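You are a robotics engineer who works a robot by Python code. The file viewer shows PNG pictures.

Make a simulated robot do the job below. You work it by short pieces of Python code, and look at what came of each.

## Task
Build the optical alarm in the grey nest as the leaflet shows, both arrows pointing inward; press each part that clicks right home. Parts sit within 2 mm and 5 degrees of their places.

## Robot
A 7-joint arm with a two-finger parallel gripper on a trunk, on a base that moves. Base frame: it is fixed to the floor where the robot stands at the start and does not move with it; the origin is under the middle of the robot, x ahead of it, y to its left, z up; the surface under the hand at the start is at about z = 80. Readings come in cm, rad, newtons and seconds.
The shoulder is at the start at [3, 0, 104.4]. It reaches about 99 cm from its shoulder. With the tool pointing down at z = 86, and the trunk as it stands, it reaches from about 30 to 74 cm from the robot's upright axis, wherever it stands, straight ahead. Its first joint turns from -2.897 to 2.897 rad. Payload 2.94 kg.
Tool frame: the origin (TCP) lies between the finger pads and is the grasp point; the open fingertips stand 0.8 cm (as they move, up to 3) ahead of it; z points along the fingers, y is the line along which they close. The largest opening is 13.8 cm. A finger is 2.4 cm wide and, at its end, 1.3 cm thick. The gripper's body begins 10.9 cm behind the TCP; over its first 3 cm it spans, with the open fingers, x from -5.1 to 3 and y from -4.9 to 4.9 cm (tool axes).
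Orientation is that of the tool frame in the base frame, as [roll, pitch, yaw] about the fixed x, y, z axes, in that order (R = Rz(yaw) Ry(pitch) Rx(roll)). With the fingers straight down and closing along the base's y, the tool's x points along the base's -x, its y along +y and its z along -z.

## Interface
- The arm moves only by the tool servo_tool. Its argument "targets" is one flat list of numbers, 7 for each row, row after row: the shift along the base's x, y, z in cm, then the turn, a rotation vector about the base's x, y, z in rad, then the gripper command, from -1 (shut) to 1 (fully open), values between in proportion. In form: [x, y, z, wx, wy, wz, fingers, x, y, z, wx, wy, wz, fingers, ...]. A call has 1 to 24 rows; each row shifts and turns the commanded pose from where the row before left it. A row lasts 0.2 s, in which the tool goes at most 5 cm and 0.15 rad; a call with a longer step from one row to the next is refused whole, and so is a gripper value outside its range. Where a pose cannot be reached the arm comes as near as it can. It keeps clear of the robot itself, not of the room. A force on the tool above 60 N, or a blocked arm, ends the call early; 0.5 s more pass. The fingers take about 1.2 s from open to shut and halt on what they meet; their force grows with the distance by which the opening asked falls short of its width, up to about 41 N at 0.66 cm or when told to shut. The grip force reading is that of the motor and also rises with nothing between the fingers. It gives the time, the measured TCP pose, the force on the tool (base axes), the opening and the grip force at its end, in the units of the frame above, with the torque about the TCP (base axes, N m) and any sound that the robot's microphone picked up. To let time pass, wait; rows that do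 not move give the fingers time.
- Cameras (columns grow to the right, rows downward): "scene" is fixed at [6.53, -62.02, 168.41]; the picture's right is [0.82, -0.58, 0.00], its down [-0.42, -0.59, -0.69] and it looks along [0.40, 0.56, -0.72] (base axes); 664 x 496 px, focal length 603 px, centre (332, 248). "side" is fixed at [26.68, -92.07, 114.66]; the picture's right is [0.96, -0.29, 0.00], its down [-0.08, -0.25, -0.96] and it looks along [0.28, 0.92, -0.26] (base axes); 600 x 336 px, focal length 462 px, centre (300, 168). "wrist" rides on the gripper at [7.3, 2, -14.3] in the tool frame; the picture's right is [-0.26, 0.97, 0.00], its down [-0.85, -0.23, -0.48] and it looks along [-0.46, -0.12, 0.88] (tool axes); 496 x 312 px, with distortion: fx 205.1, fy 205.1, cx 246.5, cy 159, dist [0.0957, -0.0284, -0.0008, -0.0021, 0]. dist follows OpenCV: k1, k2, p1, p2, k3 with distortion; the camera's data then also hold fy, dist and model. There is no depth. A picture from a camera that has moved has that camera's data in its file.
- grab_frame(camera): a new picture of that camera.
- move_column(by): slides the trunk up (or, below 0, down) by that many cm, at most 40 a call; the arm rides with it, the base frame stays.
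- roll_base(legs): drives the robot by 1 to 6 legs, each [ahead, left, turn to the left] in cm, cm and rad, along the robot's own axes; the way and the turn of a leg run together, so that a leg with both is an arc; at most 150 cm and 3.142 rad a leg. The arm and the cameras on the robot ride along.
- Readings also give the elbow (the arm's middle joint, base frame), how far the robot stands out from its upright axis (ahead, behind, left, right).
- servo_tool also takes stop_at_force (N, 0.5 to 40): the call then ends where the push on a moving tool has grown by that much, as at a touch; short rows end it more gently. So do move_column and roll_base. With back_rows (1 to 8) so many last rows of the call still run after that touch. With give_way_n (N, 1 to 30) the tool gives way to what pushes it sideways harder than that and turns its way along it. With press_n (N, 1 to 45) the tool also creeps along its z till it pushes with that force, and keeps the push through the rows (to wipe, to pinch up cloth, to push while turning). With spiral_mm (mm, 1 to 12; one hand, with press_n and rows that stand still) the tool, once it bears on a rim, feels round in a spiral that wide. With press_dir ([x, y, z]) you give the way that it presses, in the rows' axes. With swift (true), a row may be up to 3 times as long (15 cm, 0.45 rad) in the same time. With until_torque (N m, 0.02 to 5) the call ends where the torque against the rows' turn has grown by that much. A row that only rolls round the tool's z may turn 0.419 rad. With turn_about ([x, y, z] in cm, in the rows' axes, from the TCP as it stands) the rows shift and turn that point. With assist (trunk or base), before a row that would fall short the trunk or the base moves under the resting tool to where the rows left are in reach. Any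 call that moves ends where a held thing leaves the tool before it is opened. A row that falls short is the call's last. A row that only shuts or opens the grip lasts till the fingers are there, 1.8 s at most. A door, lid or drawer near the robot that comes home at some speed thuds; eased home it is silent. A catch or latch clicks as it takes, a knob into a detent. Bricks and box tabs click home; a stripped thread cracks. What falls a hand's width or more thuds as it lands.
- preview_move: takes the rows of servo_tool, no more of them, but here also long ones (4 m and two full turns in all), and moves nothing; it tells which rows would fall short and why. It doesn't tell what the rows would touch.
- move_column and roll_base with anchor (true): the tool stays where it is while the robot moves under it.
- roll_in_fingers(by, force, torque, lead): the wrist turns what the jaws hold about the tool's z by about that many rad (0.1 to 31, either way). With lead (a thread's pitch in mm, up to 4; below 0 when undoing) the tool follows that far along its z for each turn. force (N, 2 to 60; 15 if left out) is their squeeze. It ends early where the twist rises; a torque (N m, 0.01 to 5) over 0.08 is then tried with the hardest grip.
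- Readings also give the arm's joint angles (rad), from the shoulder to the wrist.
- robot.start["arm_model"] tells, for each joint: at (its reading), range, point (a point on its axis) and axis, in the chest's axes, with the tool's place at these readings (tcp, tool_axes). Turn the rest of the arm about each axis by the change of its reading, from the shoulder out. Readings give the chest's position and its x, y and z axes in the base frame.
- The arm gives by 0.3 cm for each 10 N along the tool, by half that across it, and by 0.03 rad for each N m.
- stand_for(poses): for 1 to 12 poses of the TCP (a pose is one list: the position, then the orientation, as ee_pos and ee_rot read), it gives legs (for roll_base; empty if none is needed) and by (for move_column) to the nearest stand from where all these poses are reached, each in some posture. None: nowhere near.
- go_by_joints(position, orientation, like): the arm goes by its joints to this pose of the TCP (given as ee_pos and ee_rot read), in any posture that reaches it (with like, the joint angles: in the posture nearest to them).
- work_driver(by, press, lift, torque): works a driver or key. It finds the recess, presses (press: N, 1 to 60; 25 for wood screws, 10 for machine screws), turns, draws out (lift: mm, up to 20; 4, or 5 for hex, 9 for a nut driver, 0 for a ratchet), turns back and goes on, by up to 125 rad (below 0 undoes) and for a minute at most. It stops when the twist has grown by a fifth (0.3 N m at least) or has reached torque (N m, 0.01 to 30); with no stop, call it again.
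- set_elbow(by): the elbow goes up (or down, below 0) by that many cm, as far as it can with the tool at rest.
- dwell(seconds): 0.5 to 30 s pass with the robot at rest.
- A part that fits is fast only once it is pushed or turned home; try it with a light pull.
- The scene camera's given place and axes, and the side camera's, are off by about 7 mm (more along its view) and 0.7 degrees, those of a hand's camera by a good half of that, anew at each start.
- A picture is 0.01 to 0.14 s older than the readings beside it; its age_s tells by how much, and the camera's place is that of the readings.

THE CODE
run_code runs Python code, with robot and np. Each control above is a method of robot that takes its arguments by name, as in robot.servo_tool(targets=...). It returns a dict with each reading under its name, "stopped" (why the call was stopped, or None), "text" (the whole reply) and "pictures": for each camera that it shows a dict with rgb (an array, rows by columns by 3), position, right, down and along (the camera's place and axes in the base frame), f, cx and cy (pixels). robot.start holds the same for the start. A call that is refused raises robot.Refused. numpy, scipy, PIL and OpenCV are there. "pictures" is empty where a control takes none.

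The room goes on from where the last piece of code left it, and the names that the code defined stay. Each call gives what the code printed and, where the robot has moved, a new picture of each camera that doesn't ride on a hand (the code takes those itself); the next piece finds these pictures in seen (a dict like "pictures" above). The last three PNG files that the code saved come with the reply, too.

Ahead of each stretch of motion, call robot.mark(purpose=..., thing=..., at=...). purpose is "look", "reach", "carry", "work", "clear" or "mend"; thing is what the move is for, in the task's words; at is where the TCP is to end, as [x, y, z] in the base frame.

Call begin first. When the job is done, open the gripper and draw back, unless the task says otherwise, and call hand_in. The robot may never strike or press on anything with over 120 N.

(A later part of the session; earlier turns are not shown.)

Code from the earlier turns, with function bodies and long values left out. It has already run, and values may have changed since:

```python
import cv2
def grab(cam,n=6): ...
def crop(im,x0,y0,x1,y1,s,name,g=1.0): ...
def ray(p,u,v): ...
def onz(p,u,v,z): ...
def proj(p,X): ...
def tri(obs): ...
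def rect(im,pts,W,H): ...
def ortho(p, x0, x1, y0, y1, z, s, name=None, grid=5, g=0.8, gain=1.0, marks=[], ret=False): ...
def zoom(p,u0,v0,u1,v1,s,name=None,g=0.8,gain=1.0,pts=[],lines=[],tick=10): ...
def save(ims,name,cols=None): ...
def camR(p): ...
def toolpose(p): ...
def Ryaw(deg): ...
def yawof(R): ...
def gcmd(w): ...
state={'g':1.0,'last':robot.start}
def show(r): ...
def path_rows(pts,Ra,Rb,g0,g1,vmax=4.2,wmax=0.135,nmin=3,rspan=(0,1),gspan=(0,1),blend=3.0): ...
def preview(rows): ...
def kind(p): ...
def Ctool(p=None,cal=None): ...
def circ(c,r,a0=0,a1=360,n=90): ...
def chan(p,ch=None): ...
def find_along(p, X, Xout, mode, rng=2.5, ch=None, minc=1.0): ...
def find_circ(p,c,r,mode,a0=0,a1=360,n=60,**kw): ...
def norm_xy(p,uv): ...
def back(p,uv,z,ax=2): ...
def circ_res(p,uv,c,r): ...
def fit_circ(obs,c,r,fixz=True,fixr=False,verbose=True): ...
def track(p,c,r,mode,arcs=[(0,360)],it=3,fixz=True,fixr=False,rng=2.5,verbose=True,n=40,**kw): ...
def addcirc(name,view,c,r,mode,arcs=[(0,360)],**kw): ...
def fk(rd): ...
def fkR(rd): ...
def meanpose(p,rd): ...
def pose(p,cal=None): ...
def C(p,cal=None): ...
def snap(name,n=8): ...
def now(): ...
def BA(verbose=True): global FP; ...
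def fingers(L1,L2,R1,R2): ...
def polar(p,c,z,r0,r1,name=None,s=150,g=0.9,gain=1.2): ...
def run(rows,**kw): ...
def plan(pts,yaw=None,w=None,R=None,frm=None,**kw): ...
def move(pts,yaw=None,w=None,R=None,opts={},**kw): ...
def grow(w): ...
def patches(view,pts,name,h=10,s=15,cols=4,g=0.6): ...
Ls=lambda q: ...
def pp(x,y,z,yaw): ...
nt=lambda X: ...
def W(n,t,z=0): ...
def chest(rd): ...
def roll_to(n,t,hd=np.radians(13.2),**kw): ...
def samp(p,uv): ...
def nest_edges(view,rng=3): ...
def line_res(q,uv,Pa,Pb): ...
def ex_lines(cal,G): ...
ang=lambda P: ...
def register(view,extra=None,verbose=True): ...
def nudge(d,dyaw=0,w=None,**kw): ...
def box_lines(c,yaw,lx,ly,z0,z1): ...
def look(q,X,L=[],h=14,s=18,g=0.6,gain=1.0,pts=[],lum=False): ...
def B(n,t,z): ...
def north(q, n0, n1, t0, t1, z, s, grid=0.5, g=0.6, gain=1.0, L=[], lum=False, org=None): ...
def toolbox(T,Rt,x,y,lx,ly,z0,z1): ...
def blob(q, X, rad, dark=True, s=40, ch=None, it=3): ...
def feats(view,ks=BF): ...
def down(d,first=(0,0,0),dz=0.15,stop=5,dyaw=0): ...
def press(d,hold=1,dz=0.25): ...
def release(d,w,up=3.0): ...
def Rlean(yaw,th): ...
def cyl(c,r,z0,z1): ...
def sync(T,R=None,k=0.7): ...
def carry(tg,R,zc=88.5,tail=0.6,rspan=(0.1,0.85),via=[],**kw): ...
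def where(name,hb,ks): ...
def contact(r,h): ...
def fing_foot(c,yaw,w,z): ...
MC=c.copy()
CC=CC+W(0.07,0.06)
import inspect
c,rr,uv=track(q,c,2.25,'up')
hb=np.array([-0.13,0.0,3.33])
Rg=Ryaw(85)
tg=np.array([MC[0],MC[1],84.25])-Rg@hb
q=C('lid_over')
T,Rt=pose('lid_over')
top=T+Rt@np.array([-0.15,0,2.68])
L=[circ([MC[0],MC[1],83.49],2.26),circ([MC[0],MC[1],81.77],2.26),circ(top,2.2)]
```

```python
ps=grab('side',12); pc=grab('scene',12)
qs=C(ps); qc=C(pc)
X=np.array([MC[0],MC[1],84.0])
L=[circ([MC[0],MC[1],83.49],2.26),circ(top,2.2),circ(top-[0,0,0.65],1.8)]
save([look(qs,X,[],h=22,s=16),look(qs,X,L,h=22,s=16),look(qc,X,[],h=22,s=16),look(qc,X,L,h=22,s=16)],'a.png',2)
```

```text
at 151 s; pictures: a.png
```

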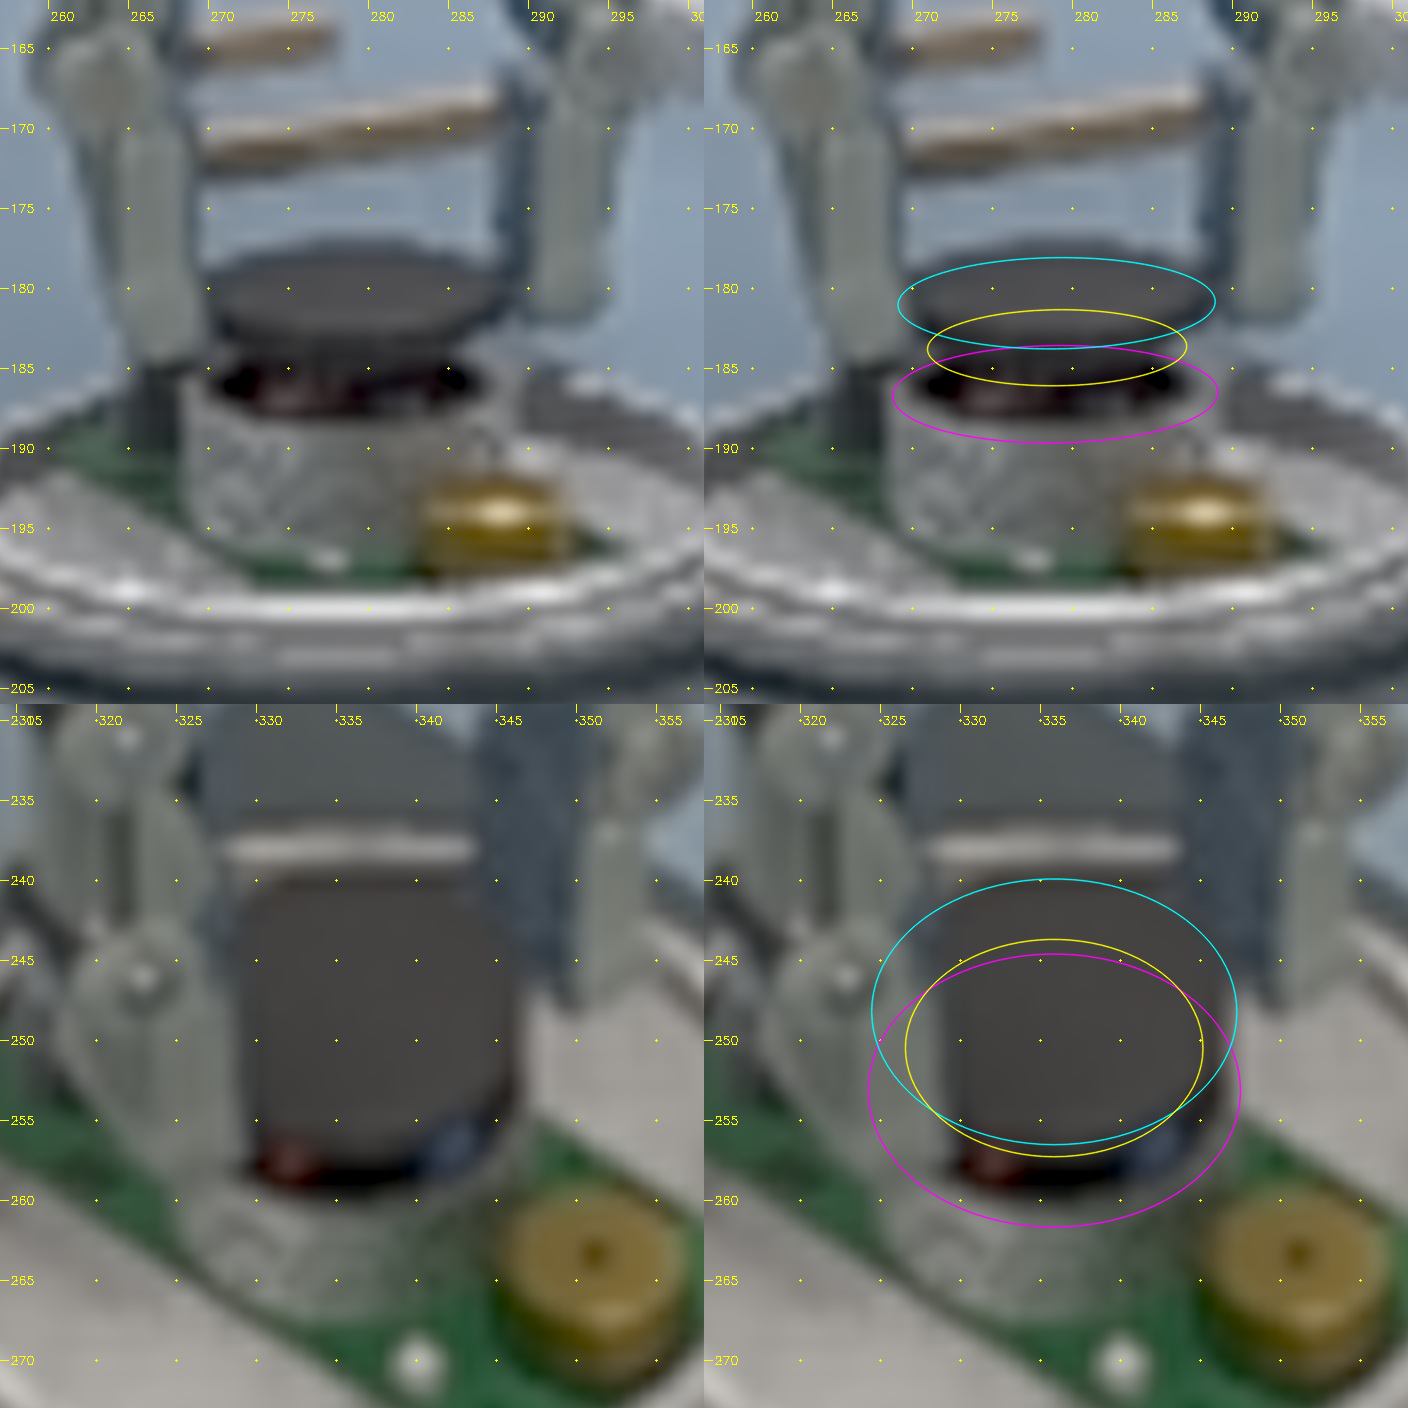

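```python
e=W(0.063,0.043,0); print(e)
r=run(nudge([-0.7*e[0],-0.7*e[1],-0.45],nmin=2))
d,z=where('lid_near',hb,[])
q=C('lid_near'); T,Rt=pose('lid_near'); top=T+Rt@np.array([-0.15,0,2.68])
L=[circ([MC[0],MC[1],83.49],2.26),circ([MC[0],MC[1],81.77],2.26),circ(top,2.2)]
save([look(q,top,L,h=40,s=10),look(q,top,[],h=40,s=10,gain=1.4)],'a.png')
```

```text
[0.052 0.056 0.   ]
clock: 151.3 | ee_pos: [52.16, 2.62, 87.12] | ee_rot: [-3.14, 0.001, -1.66] | ft_force: [0.6, 0.0, -0.7] | wrist_torque: [-0.02, -0.01, -0.06] | opening: 4.39 | grip_force: 31.3 | joints allow a turn about the tool's z of: [5.76, -1.745] | robot x, y, heading: [3.15, 26.92, 0.23]
  tool [52.175  2.624 87.051] yaw,tilt [84.912 -0.078 -0.041] | cmd [52.141  2.496 87.13 ] [85.  0. -0.]
reg lid_near [('FLBL', 4), ('FLBL', 3), ('BLBR', 3), ('BLBR', 10), ('BRFR', 10), ('BRFR', 9), ('FRFL', 10), ('FRFL', 10)] d [-0.053  0.041 -0.046] rms 0.22 T [52.122  2.665 87.005] [84.93  -0.084 -0.029]
part at [0.002 0.144] z 83.67 feature offsets {}
at 151 s; pictures: scene, side, a.png
```

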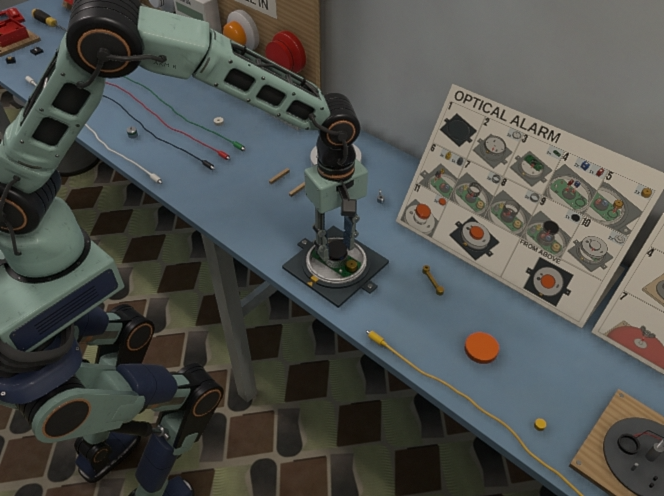

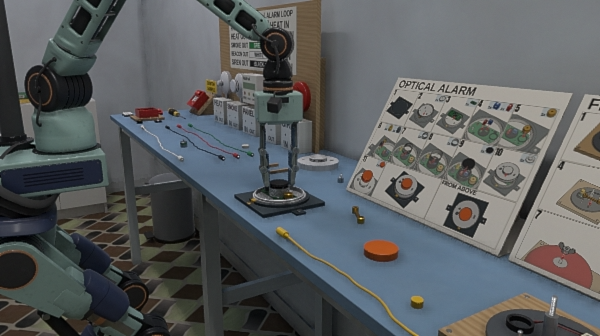

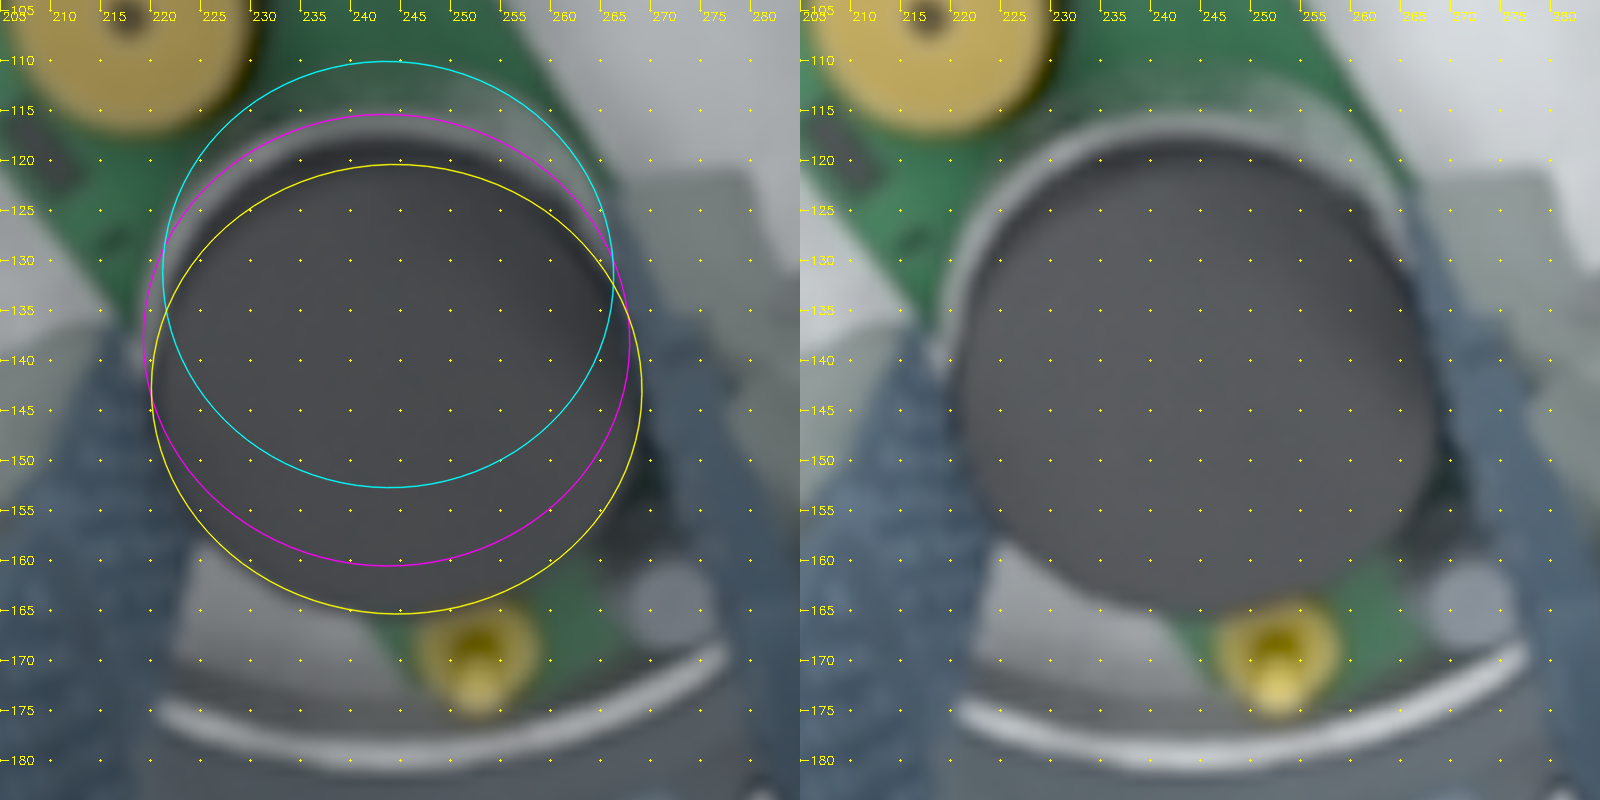

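```python
e=W(-0.02,0.135,0)
r=run(nudge([-e[0],-e[1],-0.1],nmin=1))
d,z=where('lid_near2',hb,[])
e=W(d[0]-0.022,d[1]-0.009,0); print(e)
if np.linalg.norm(e)<0.04: e=e*0
r=down(0.75,first=(-0.8*e[0],-0.8*e[1],-0.03) if np.any(e) else (0,0,0),dz=0.12,stop=5)
print(r['text'])
d,z=where('lid_in',hb,[])
q=C('lid_in'); T,Rt=pose('lid_in'); top=T+Rt@np.array([-0.15,0,2.68])
L=[circ([MC[0],MC[1],83.49],2.26),circ([MC[0],MC[1],81.77],2.26),circ(top,2.2)]
qs=C(grab('side',12))
save([look(q,top,L,h=40,s=8),look(q,top,[],h=40,s=8,gain=1.4),look(qs,X,[],h=20,s=16)],'a.png')
```

```text
clock: 151.8 | ee_pos: [52.08, 2.55, 87.15] | ee_rot: [-3.14, 0.001, -1.66] | ft_force: [0.8, 0.5, -0.5] | wrist_torque: [0.01, 0.0, 0.02] | opening: 4.39 | grip_force: 31.6 | joints allow a turn about the tool's z of: [5.76, -1.745] | robot x, y, heading: [3.15, 26.92, 0.23]
  tool [52.174  2.511 87.045] yaw,tilt [84.943 -0.076  0.   ] | cmd [52.191  2.37  87.03 ] [85.  0. -0.]
reg lid_near2 [('FLBL', 4), ('FLBL', 3), ('BLBR', 3), ('BLBR', 10), ('BRFR', 10), ('BRFR', 10), ('FRFL', 10), ('FRFL', 10)] d [-0.033  0.005 -0.035] rms 0.25 T [52.141  2.516 87.009] [84.951 -0.09   0.003]
part at [-0.013 -0.003] z 83.68 feature offsets {}
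[-0.031 -0.02   0.   ]
clock: 153.6 | ee_pos: [52.23, 2.38, 86.88] | ee_rot: [-3.14, -0.001, -1.66] | ft_force: [0.1, -0.8, 1.1] | wrist_torque: [0.01, 0.01, -0.02] | opening: 4.39 | grip_force: 31.9 | joints allow a turn about the tool's z of: [5.76, -1.745] | robot x, y, heading: [3.15, 26.92, 0.23] | stopped in row 6: the force on the tool changed by as much as was asked; the commanded pose now lies on the row's line, as far along as the tool got
STOPPED stopped in row 6: the force on the tool changed by as much as was asked; the commanded pose now lies on the row's line, as far along as the tool got
  tool [52.188  2.429 86.786] yaw,tilt [84.947 -0.1   -0.104] | cmd [52.191  2.37  86.28 ] [85.  0. -0.]
clock: 153.6
ee_pos: [52.23, 2.38, 86.88]
ee_rot: [-3.14, -0.001, -1.66]
ft_force: [0.1, -0.8, 1.1]
wrist_torque: [0.01, 0.01, -0.02]
opening: 4.39
grip_force: 31.9
joint angles: [0.918, 0.593, 0.239, 1.644, -0.168, 0.922, -1.866]
elbow: [24.54, 14.58, 132.55]
joints allow a turn about the tool's z of: [5.76, -1.745]
trunk travel left (down, up): [-26.4, 18.9]
robot x, y, heading: [3.15, 26.92, 0.23]
stands out: [47.2, 28.3, 28.3, 44.1]
chest position: [3.38, 27.38, 104.42]
chest axes: [[0.973, 0.2308, 0.0001], [-0.2308, 0.973, 0.0], [-0.0001, 0.0, 1.0]]
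stopped in row 6: the force on the tool changed by as much as was asked; the commanded pose now lies on the row's line, as far along as the tool got
reg lid_in [('FLBL', 5), ('BLBR', 3), ('BLBR', 10), ('BRFR', 10), ('BRFR', 10), ('FRFL', 10), ('FRFL', 10)] d [-0.058  0.095 -0.095] rms 0.26 T [52.13   2.524 86.692] [84.94  -0.102 -0.098]
part at [-0.023  0.   ] z 83.36 feature offsets {}
at 154 s; pictures: scene, side, a.png
```

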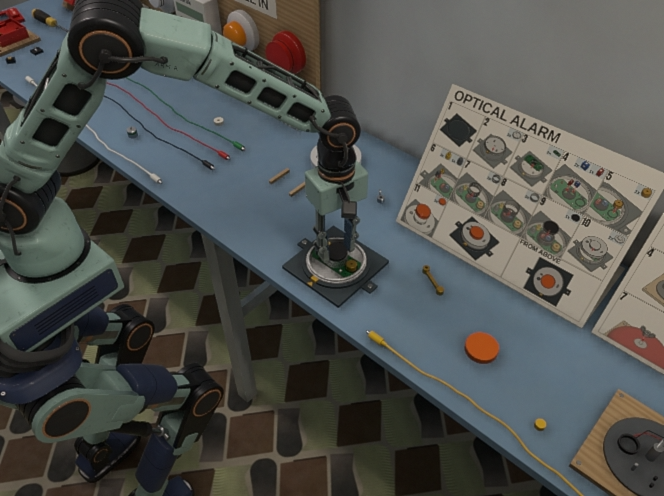

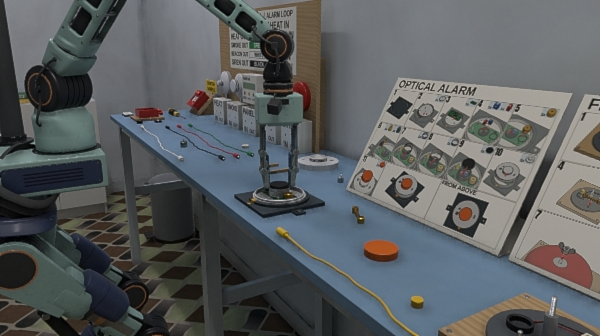

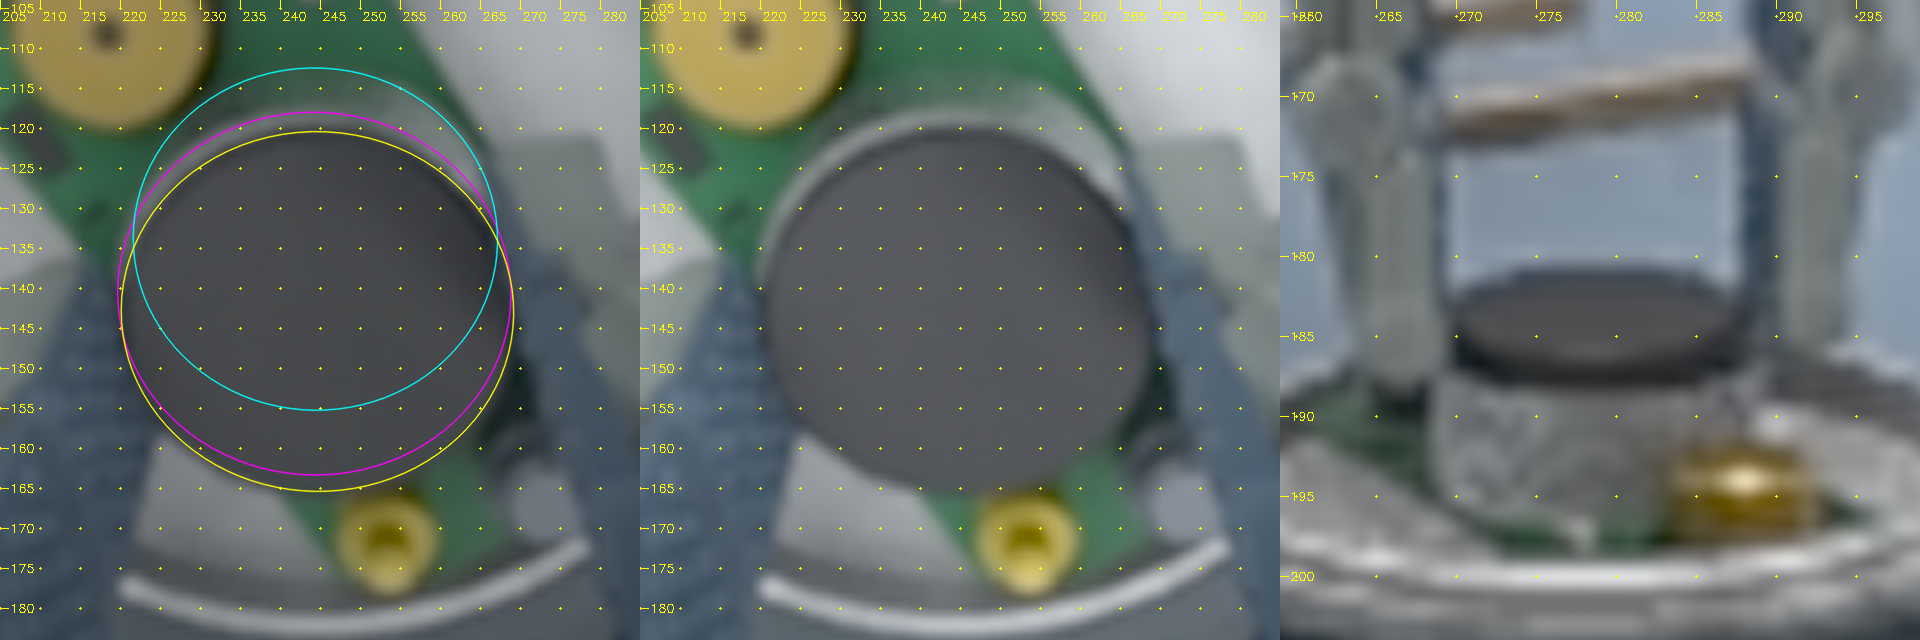

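```python
robot.mark(purpose='work',thing='black chamber lid',at=[52.18,2.5,86.4])
r=press(0.75,hold=2)
print([l for l in r['text'].split('\n') if 'heard' in l or 'force' in l or 'torque' in l]); contact(r,-3.2)
d,z=where('lid_press',hb,[])
q=C('lid_press'); T,Rt=pose('lid_press'); top=T+Rt@np.array([-0.15,0,2.68])
L=[circ([MC[0],MC[1],83.49],2.26),circ([MC[0],MC[1],81.77],2.26),circ(top,2.2)]
qs=C(grab('side',12))
save([look(q,top,L,h=40,s=8),look(q,top,[],h=40,s=8,gain=1.4),look(qs,X,[],h=20,s=16)],'a.png')
```

```text
clock: 154.6 | ee_pos: [52.2, 2.49, 86.44] | ee_rot: [-3.138, -0.001, -1.66] | ft_force: [-1.3, 1.4, 13.1] | mean force: [-0.8, 0.25, 12.97] | wrist_torque: [0.02, 0.12, 0.02] | opening: 4.39 | grip_force: 31.3 | joints allow a turn about the tool's z of: [5.76, -1.745] | robot x, y, heading: [3.15, 26.92, 0.23] | heard: snap
  tool [52.206  2.471 86.541] yaw,tilt [84.939 -0.16  -0.094] | cmd [52.188  2.429 86.036] [84.947 -0.1   -0.104]
['ft_force: [-1.3, 1.4, 13.1]', 'mean force: [-0.8, 0.25, 12.97]', 'wrist_torque: [0.02, 0.12, 0.02]', 'grip_force: 31.3', 'heard: snap']
contact offset n,t [-1.044  0.467]
reg lid_press [('FLBL', 5), ('BLBR', 3), ('BLBR', 10), ('BRFR', 10), ('BRFR', 10), ('FRFL', 10), ('FRFL', 10)] d [-0.052  0.018  0.015] rms 0.22 T [52.154  2.488 86.557] [84.938 -0.166 -0.099]
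part at [-0.003 -0.04 ] z 83.23 feature offsets {}
at 155 s; pictures: scene, side, a.png
```

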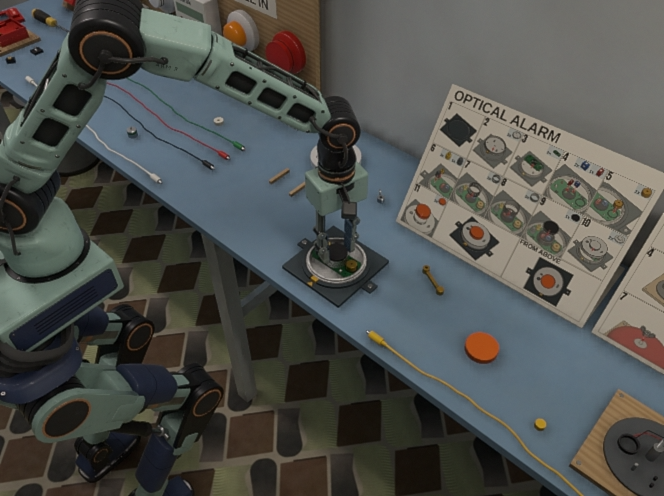

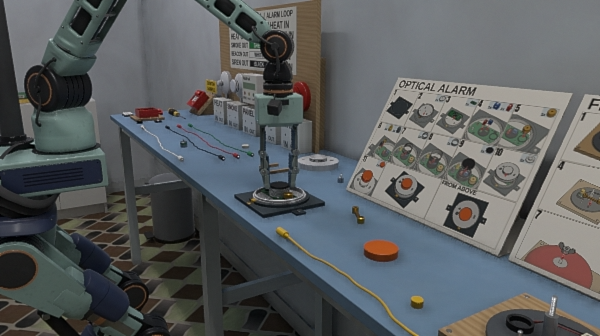

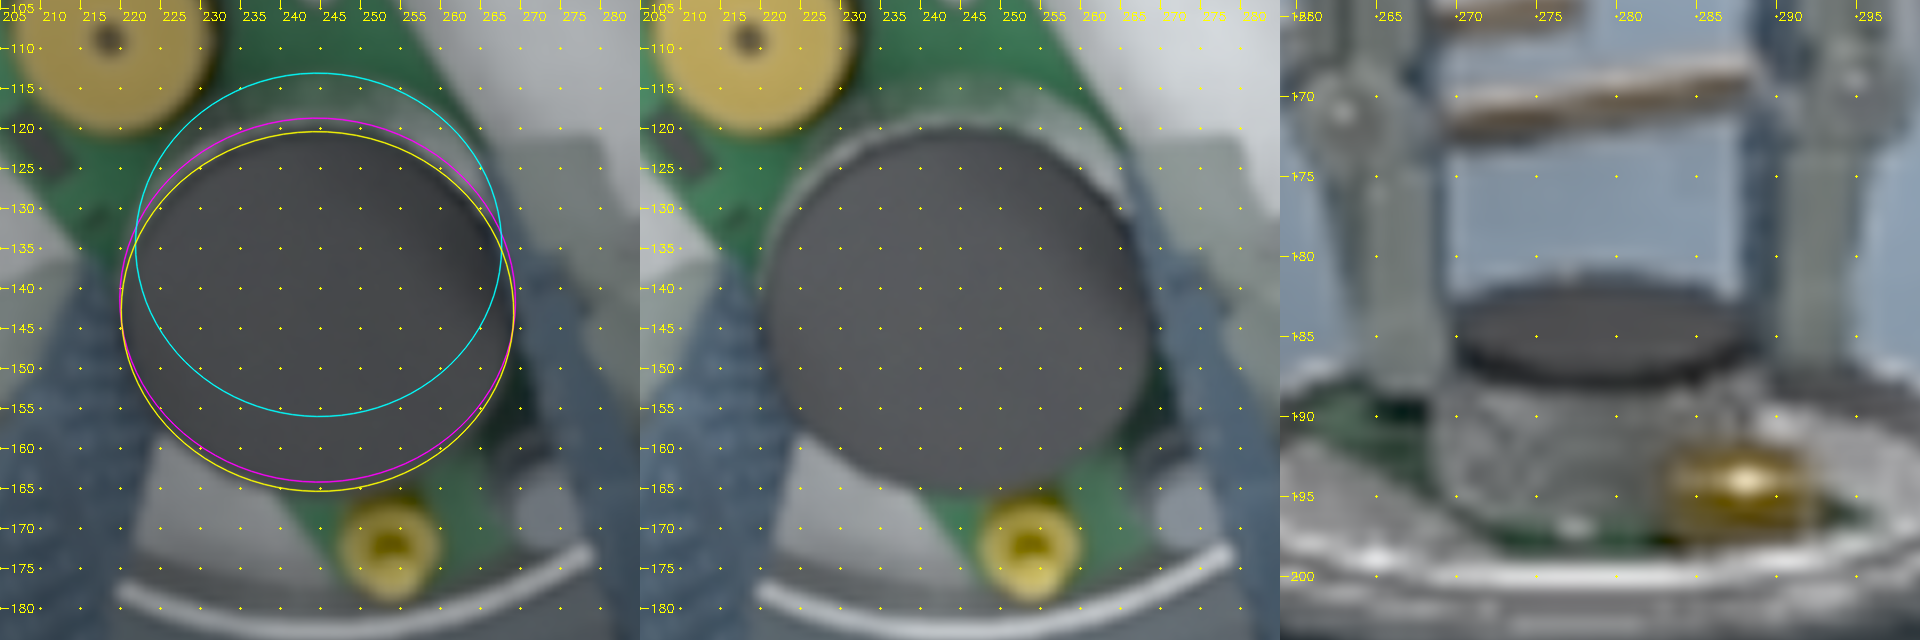

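```python
robot.mark(purpose='clear',thing='black chamber lid',at=[52.19,2.45,89.5])
r=release(0.45,6.4,3.0)
p=snap('lid_done'); register('lid_done'); q=C('lid_done')
c,rr,uv=track(q,[MC[0],MC[1],83.85],2.2,'up'); print(nt(c-CC))
qs=C(grab('side',12)); qc=C(grab('scene',12))
cv=np.array([71.1,29.76,81.65])
save([look(q,c,[circ(c,rr)],h=64,s=5),look(qs,X,[],h=32,s=10),look(qc,X,[],h=32,s=10),look(qs,cv,[],h=32,s=10,g=1.2),look(qc,cv,[],h=32,s=10,g=1.2)],'a.png',3)
```

```text
clock: 156.5 | ee_pos: [52.21, 2.6, 89.58] | ee_rot: [-3.138, -0.001, -1.66] | ft_force: [0.2, -0.4, -0.4] | wrist_torque: [0.04, -0.01, 0.0] | opening: 6.39 | grip_force: 0.1 | joints allow a turn about the tool's z of: [5.76, -1.745] | robot x, y, heading: [3.15, 26.92, 0.23]
  tool [52.211  2.547 89.495] yaw,tilt [84.89  -0.247 -0.165] | cmd [52.188  2.429 89.486] [84.947 -0.1   -0.104]
reg lid_done [('FLBL', 3), ('FLBL', 4), ('BLBR', 6), ('BLBR', 10), ('BRFR', 10), ('BRFR', 10), ('FRFL', 10), ('FRFL', 10)] d [-0.034  0.039 -0.066] rms 0.28 T [52.177  2.585 89.429] [84.915 -0.244 -0.154]
  circle [52.169  2.681 83.85 ] r 2.247 n 32 rms 0.48
[0.006 0.029]
at 156 s; pictures: scene, side, a.png
```

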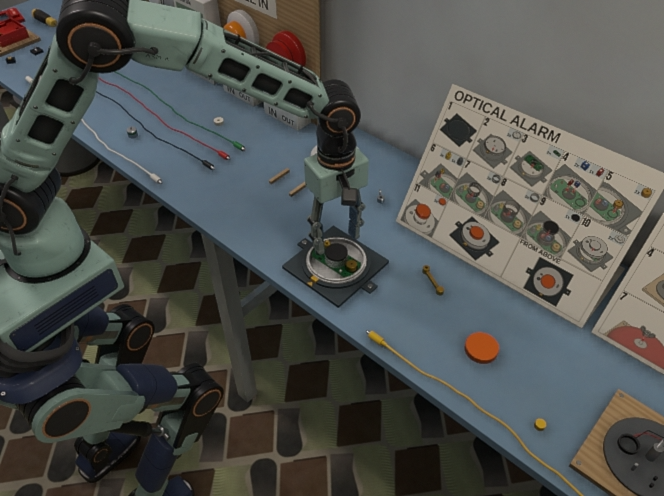

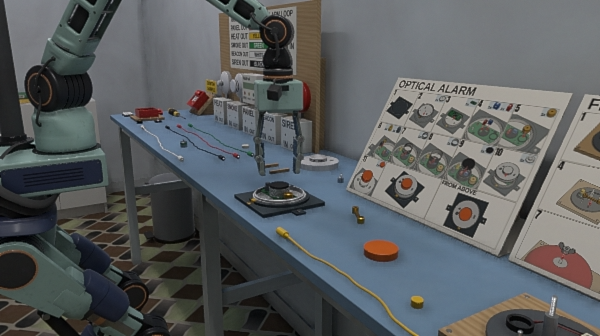

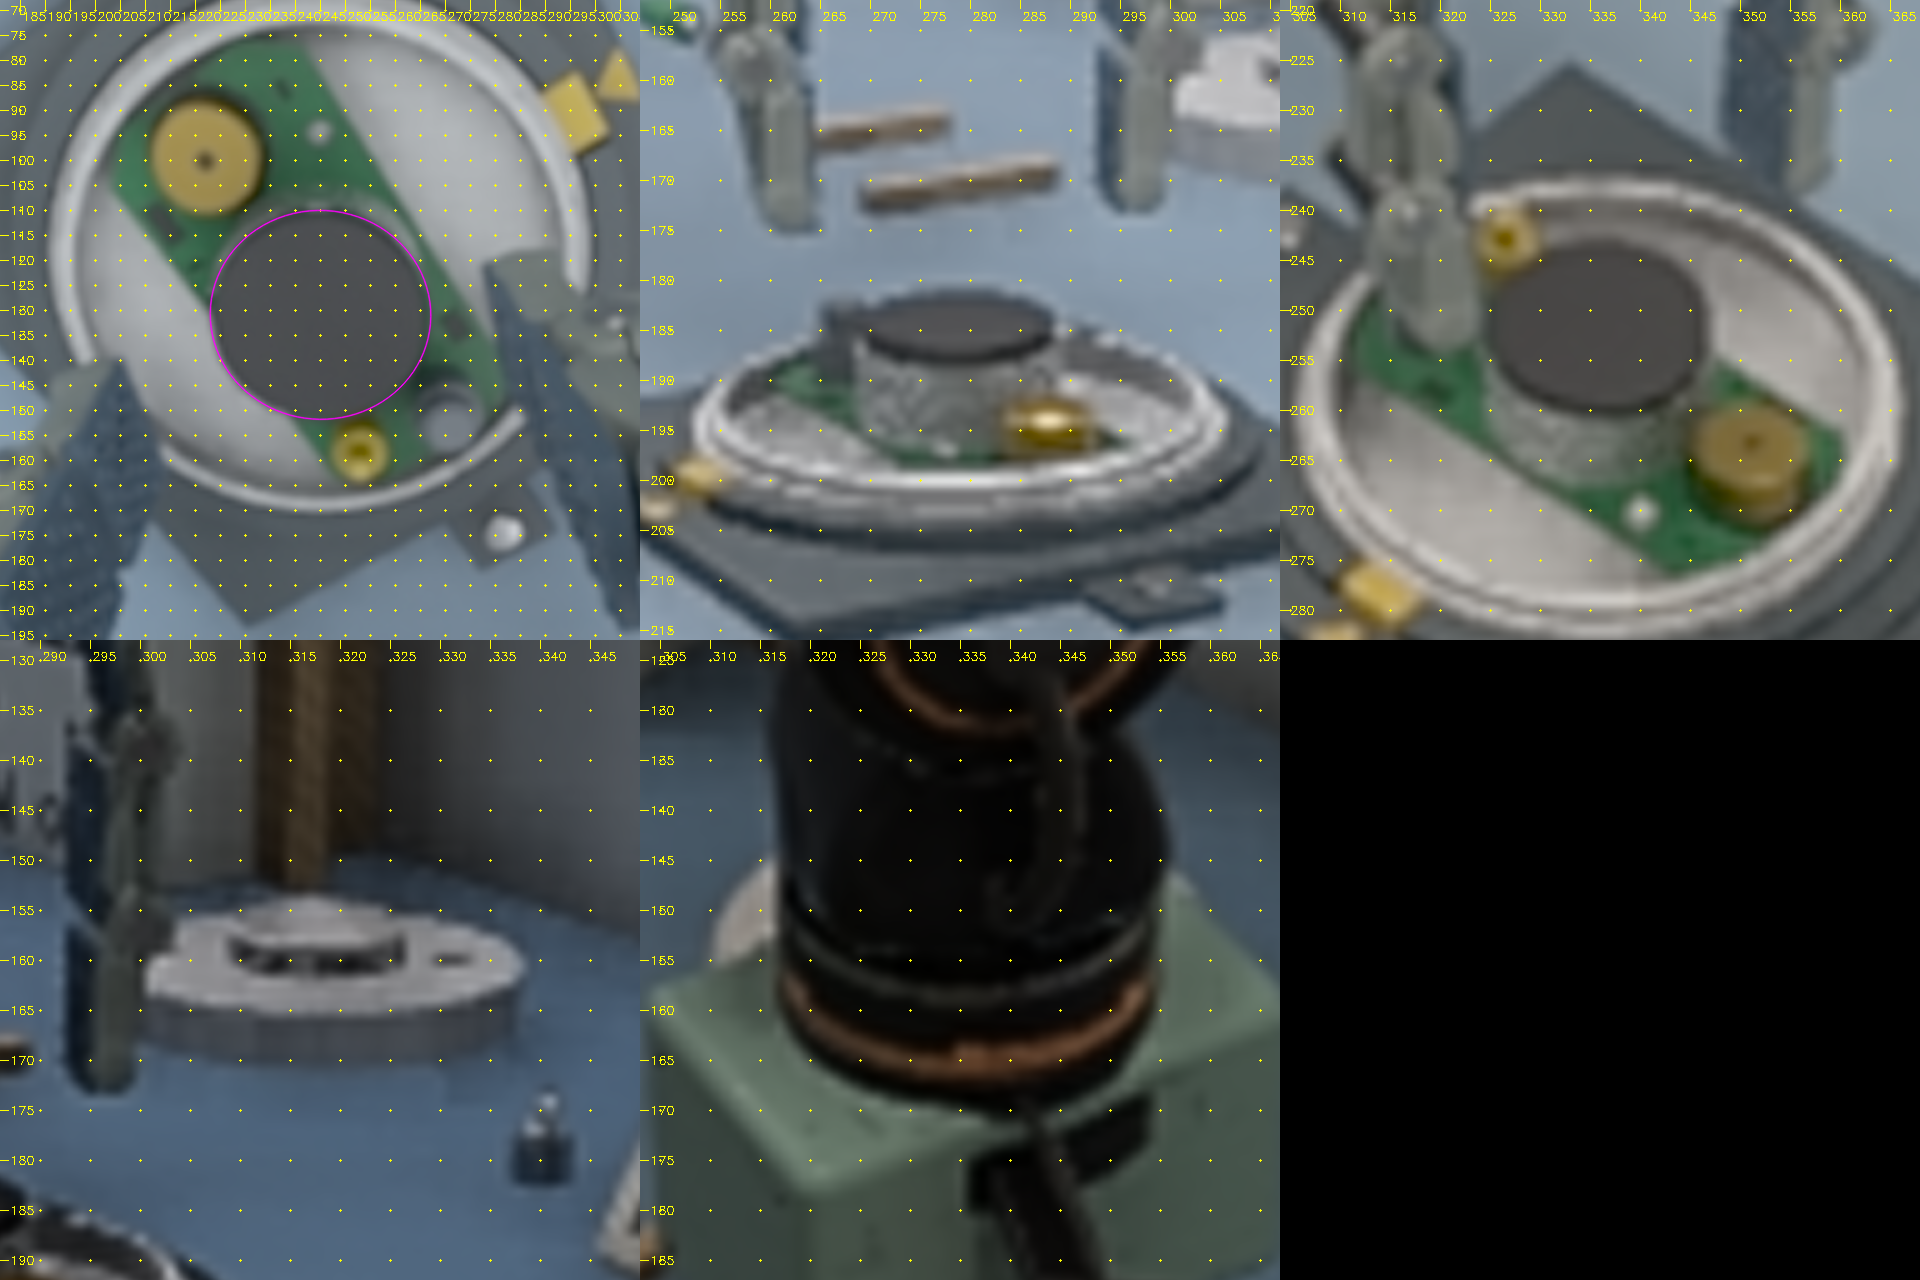

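```python
q0=C('scene3'); s0=C('side3')
a=look(q0,cv,[],h=32,s=12,g=1.3); b=look(s0,cv,[],h=24,s=16,g=1.0)
def raw(q,u0,v0,u1,v1,s,g=1.0):
    im=q['f32'][v0:v1,u0:u1].astype(np.float32); im=cv2.resize(im,None,fx=s,fy=s,interpolation=cv2.INTER_LANCZOS4)
    return (255*(np.clip(im*1.3,0,255)/255)**g).astype(np.uint8)
save([a,b,raw(q0,560,218,624,282,12),raw(q0,518,250,582,314,12),raw(q0,392,190,456,254,12),raw(q0,445,205,509,269,12)],'a.png',2)
```

```text
at 156 s; pictures: none, as the robot has not moved
```

View /workdir/runs/start0/a.png

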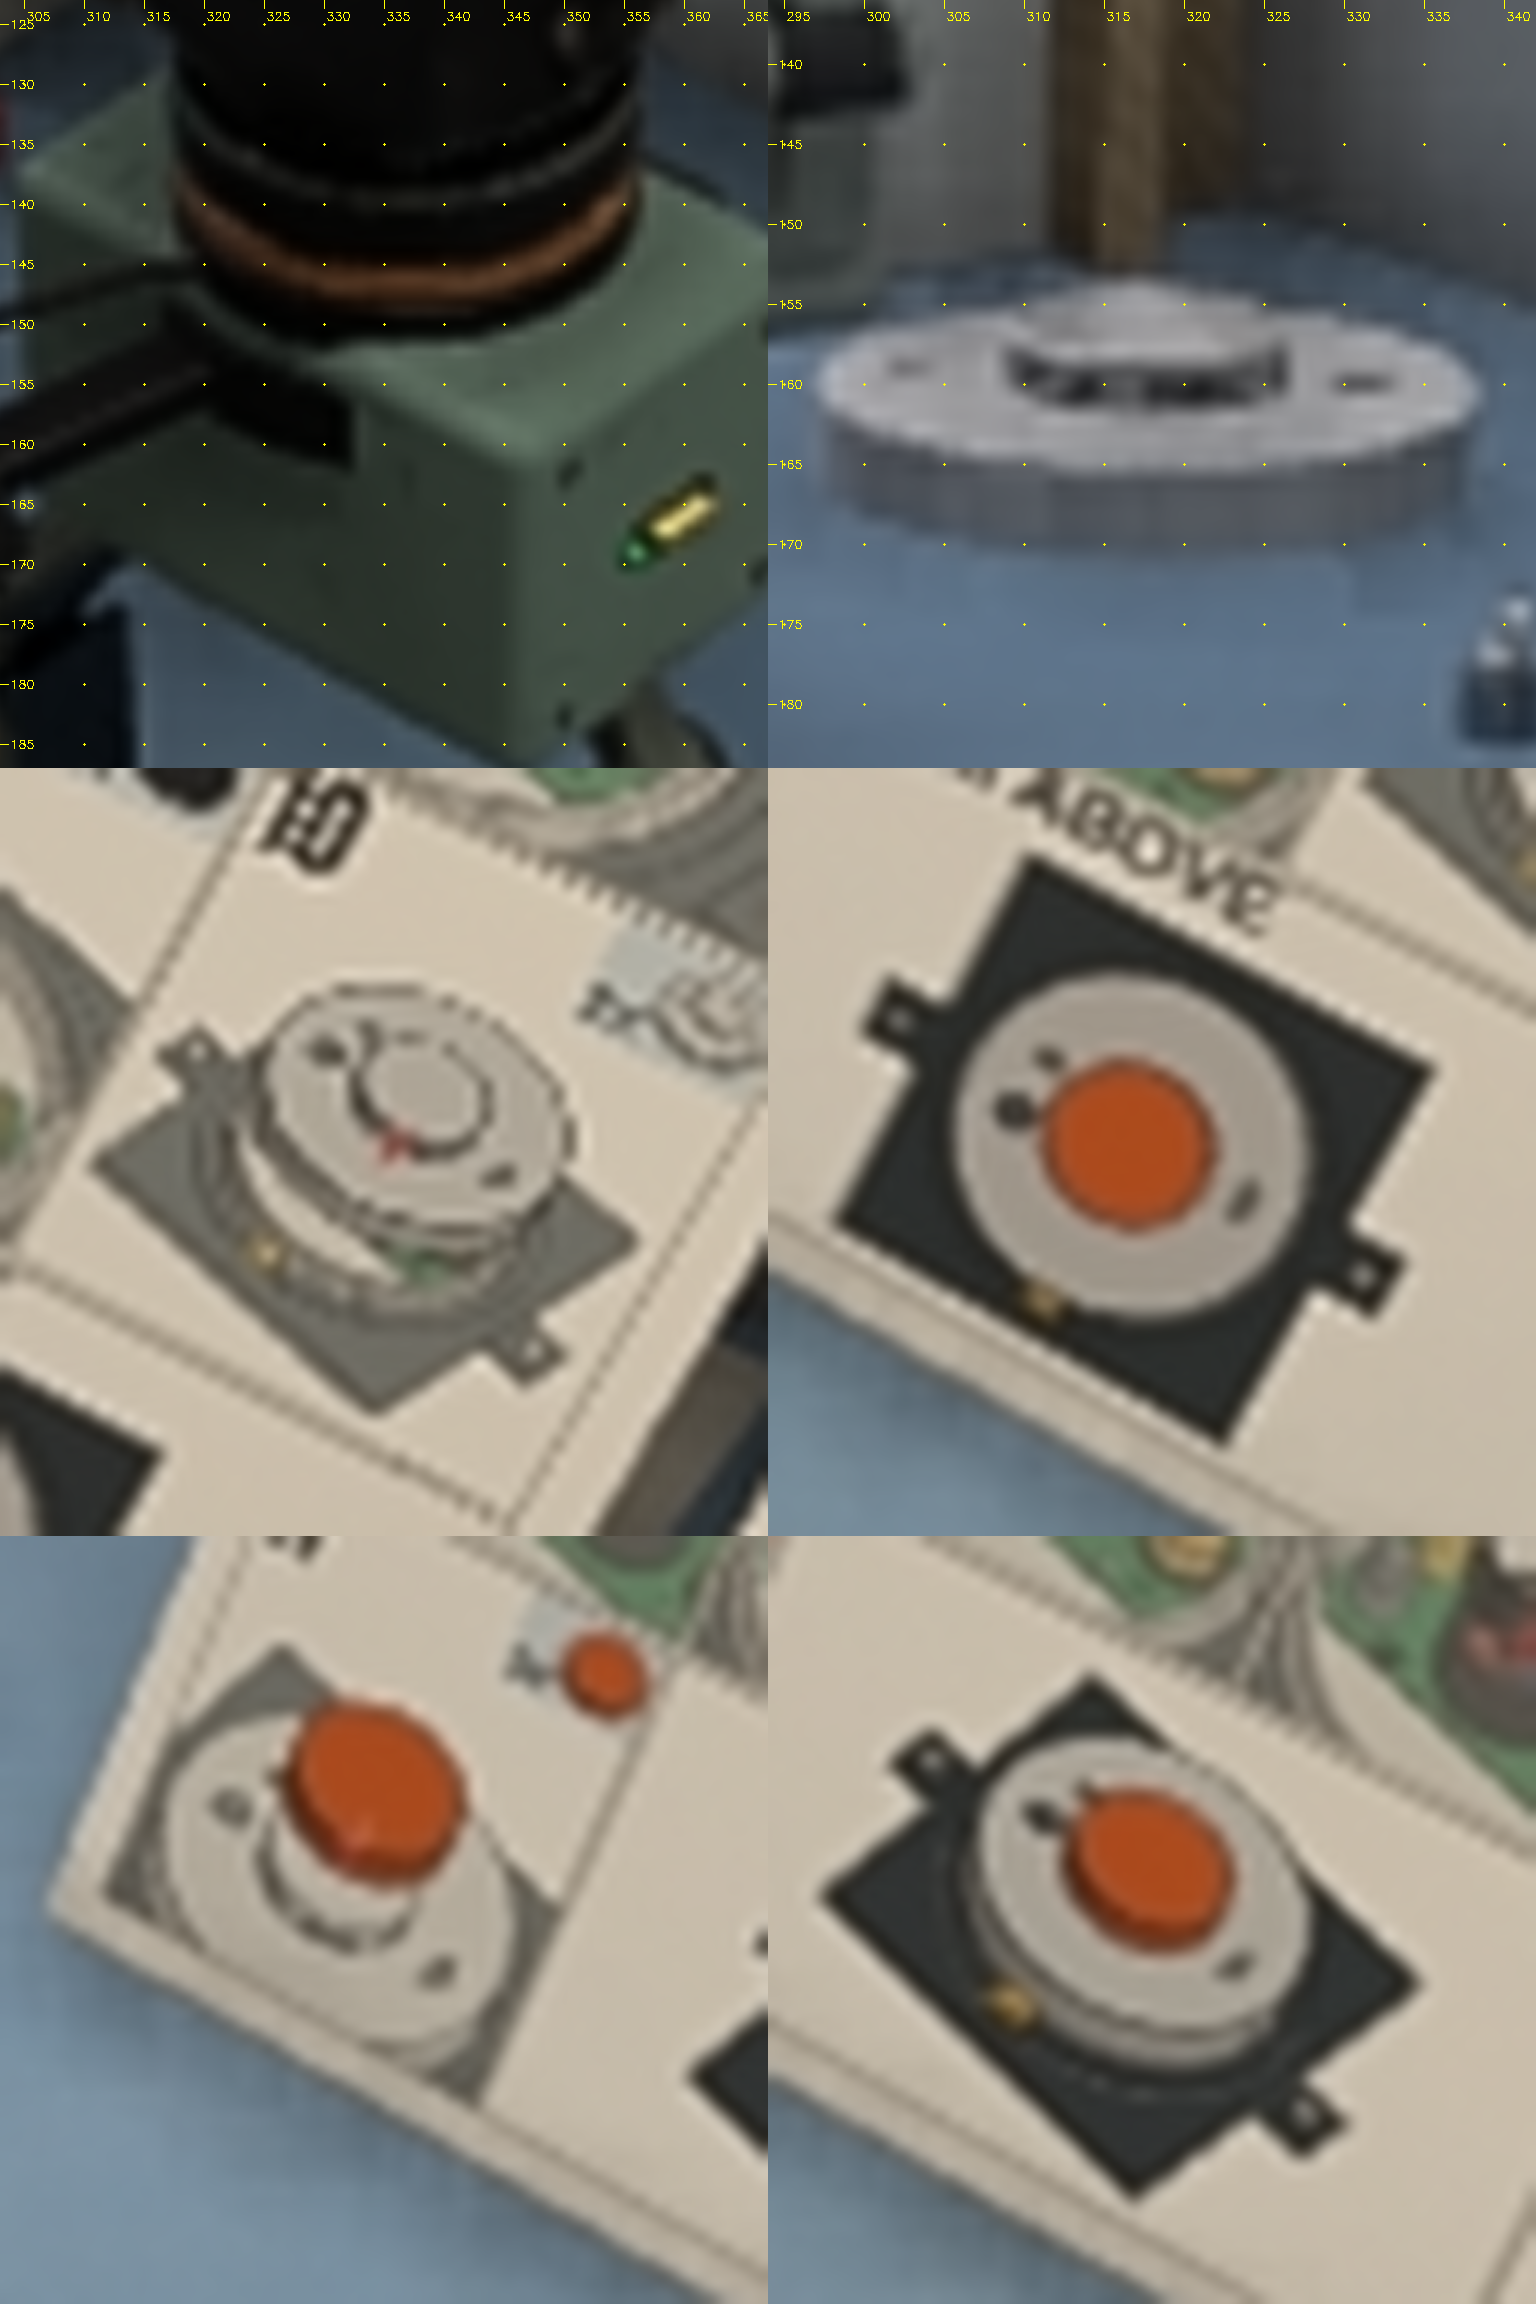

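```python
robot.mark(purpose='reach',thing='white cover',at=[71.1,29.76,84.7])
T0=state['cT']
rows=plan([[71.1,29.76,89.3],[71.1,29.76,86.9]],yaw=-17,w=6.4,rspan=(0.0,0.9),blend=2.0)
preview(rows); print(len(rows))
g=rows[-1,6]
rows=np.r_[rows,[[0,0,-0.36,0,0,0,g],[0,0,-0.24,0,0,0,g]]]
print(np.round(state['cT']+np.cumsum(rows[:,:3],0),1))
```

```text
every row is in reach
18
[[52.4  2.8 89.5]
 [53.2  3.9 89.5]
 [54.5  5.8 89.5]
 [55.8  7.6 89.5]
 [57.   9.5 89.4]
 [58.3 11.3 89.4]
 [59.6 13.2 89.4]
 [60.9 15.  89.4]
 [62.2 16.8 89.4]
 [63.4 18.7 89.4]
 [64.7 20.5 89.4]
 [66.  22.4 89.4]
 [67.3 24.2 89.3]
 [68.6 26.1 89.3]
 [69.8 27.9 89.3]
 [71.  29.6 88.7]
 [71.1 29.8 87.3]
 [71.1 29.8 86.9]
 [71.1 29.8 86.5]
 [71.1 29.8 86.3]]
at 156 s; pictures: scene, side
```

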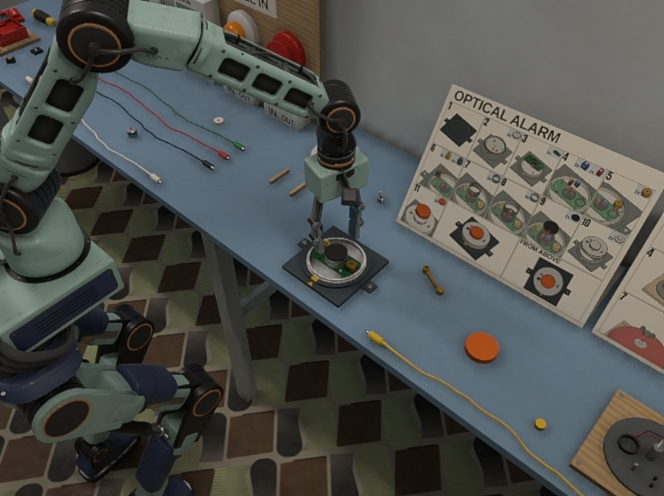

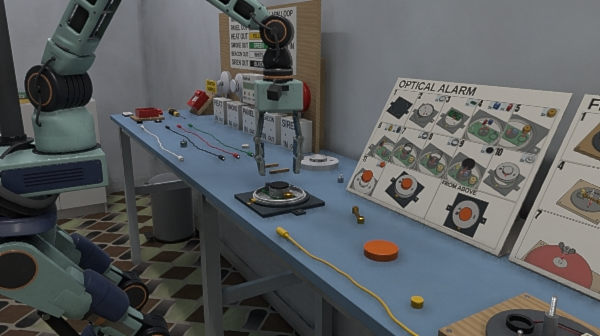

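```python
r=run(rows)
p=snap('cov_hi'); q=C('cov_hi'); print(pose('cov_hi')[0])
L=[circ(cv,6.0),circ([cv[0],cv[1],79.97],6.0),circ([cv[0],cv[1],82.7],2.5)]
save([look(q,cv,L,h=80,s=6,g=1.3),look(q,cv,[],h=80,s=6,g=1.5)],'cov1.png')
```

```text
clock: 160.8 | ee_pos: [71.12, 30.01, 86.3] | ee_rot: [-3.139, 0.002, 2.846] | ft_force: [-0.6, 0.6, 0.0] | wrist_torque: [0.01, -0.02, -0.01] | opening: 6.39 | grip_force: 0.0 | joints allow a turn about the tool's z of: [2.967, -3.665] | robot x, y, heading: [3.15, 26.92, 0.23]
  tool [71.066 30.079 86.243] yaw,tilt [-16.921  -0.018  -0.053] | cmd [71.1  29.76 86.3 ] [-17.   0.  -0.]
[71.066 30.079 86.243]
at 161 s; pictures: scene, side, cov1.png
```

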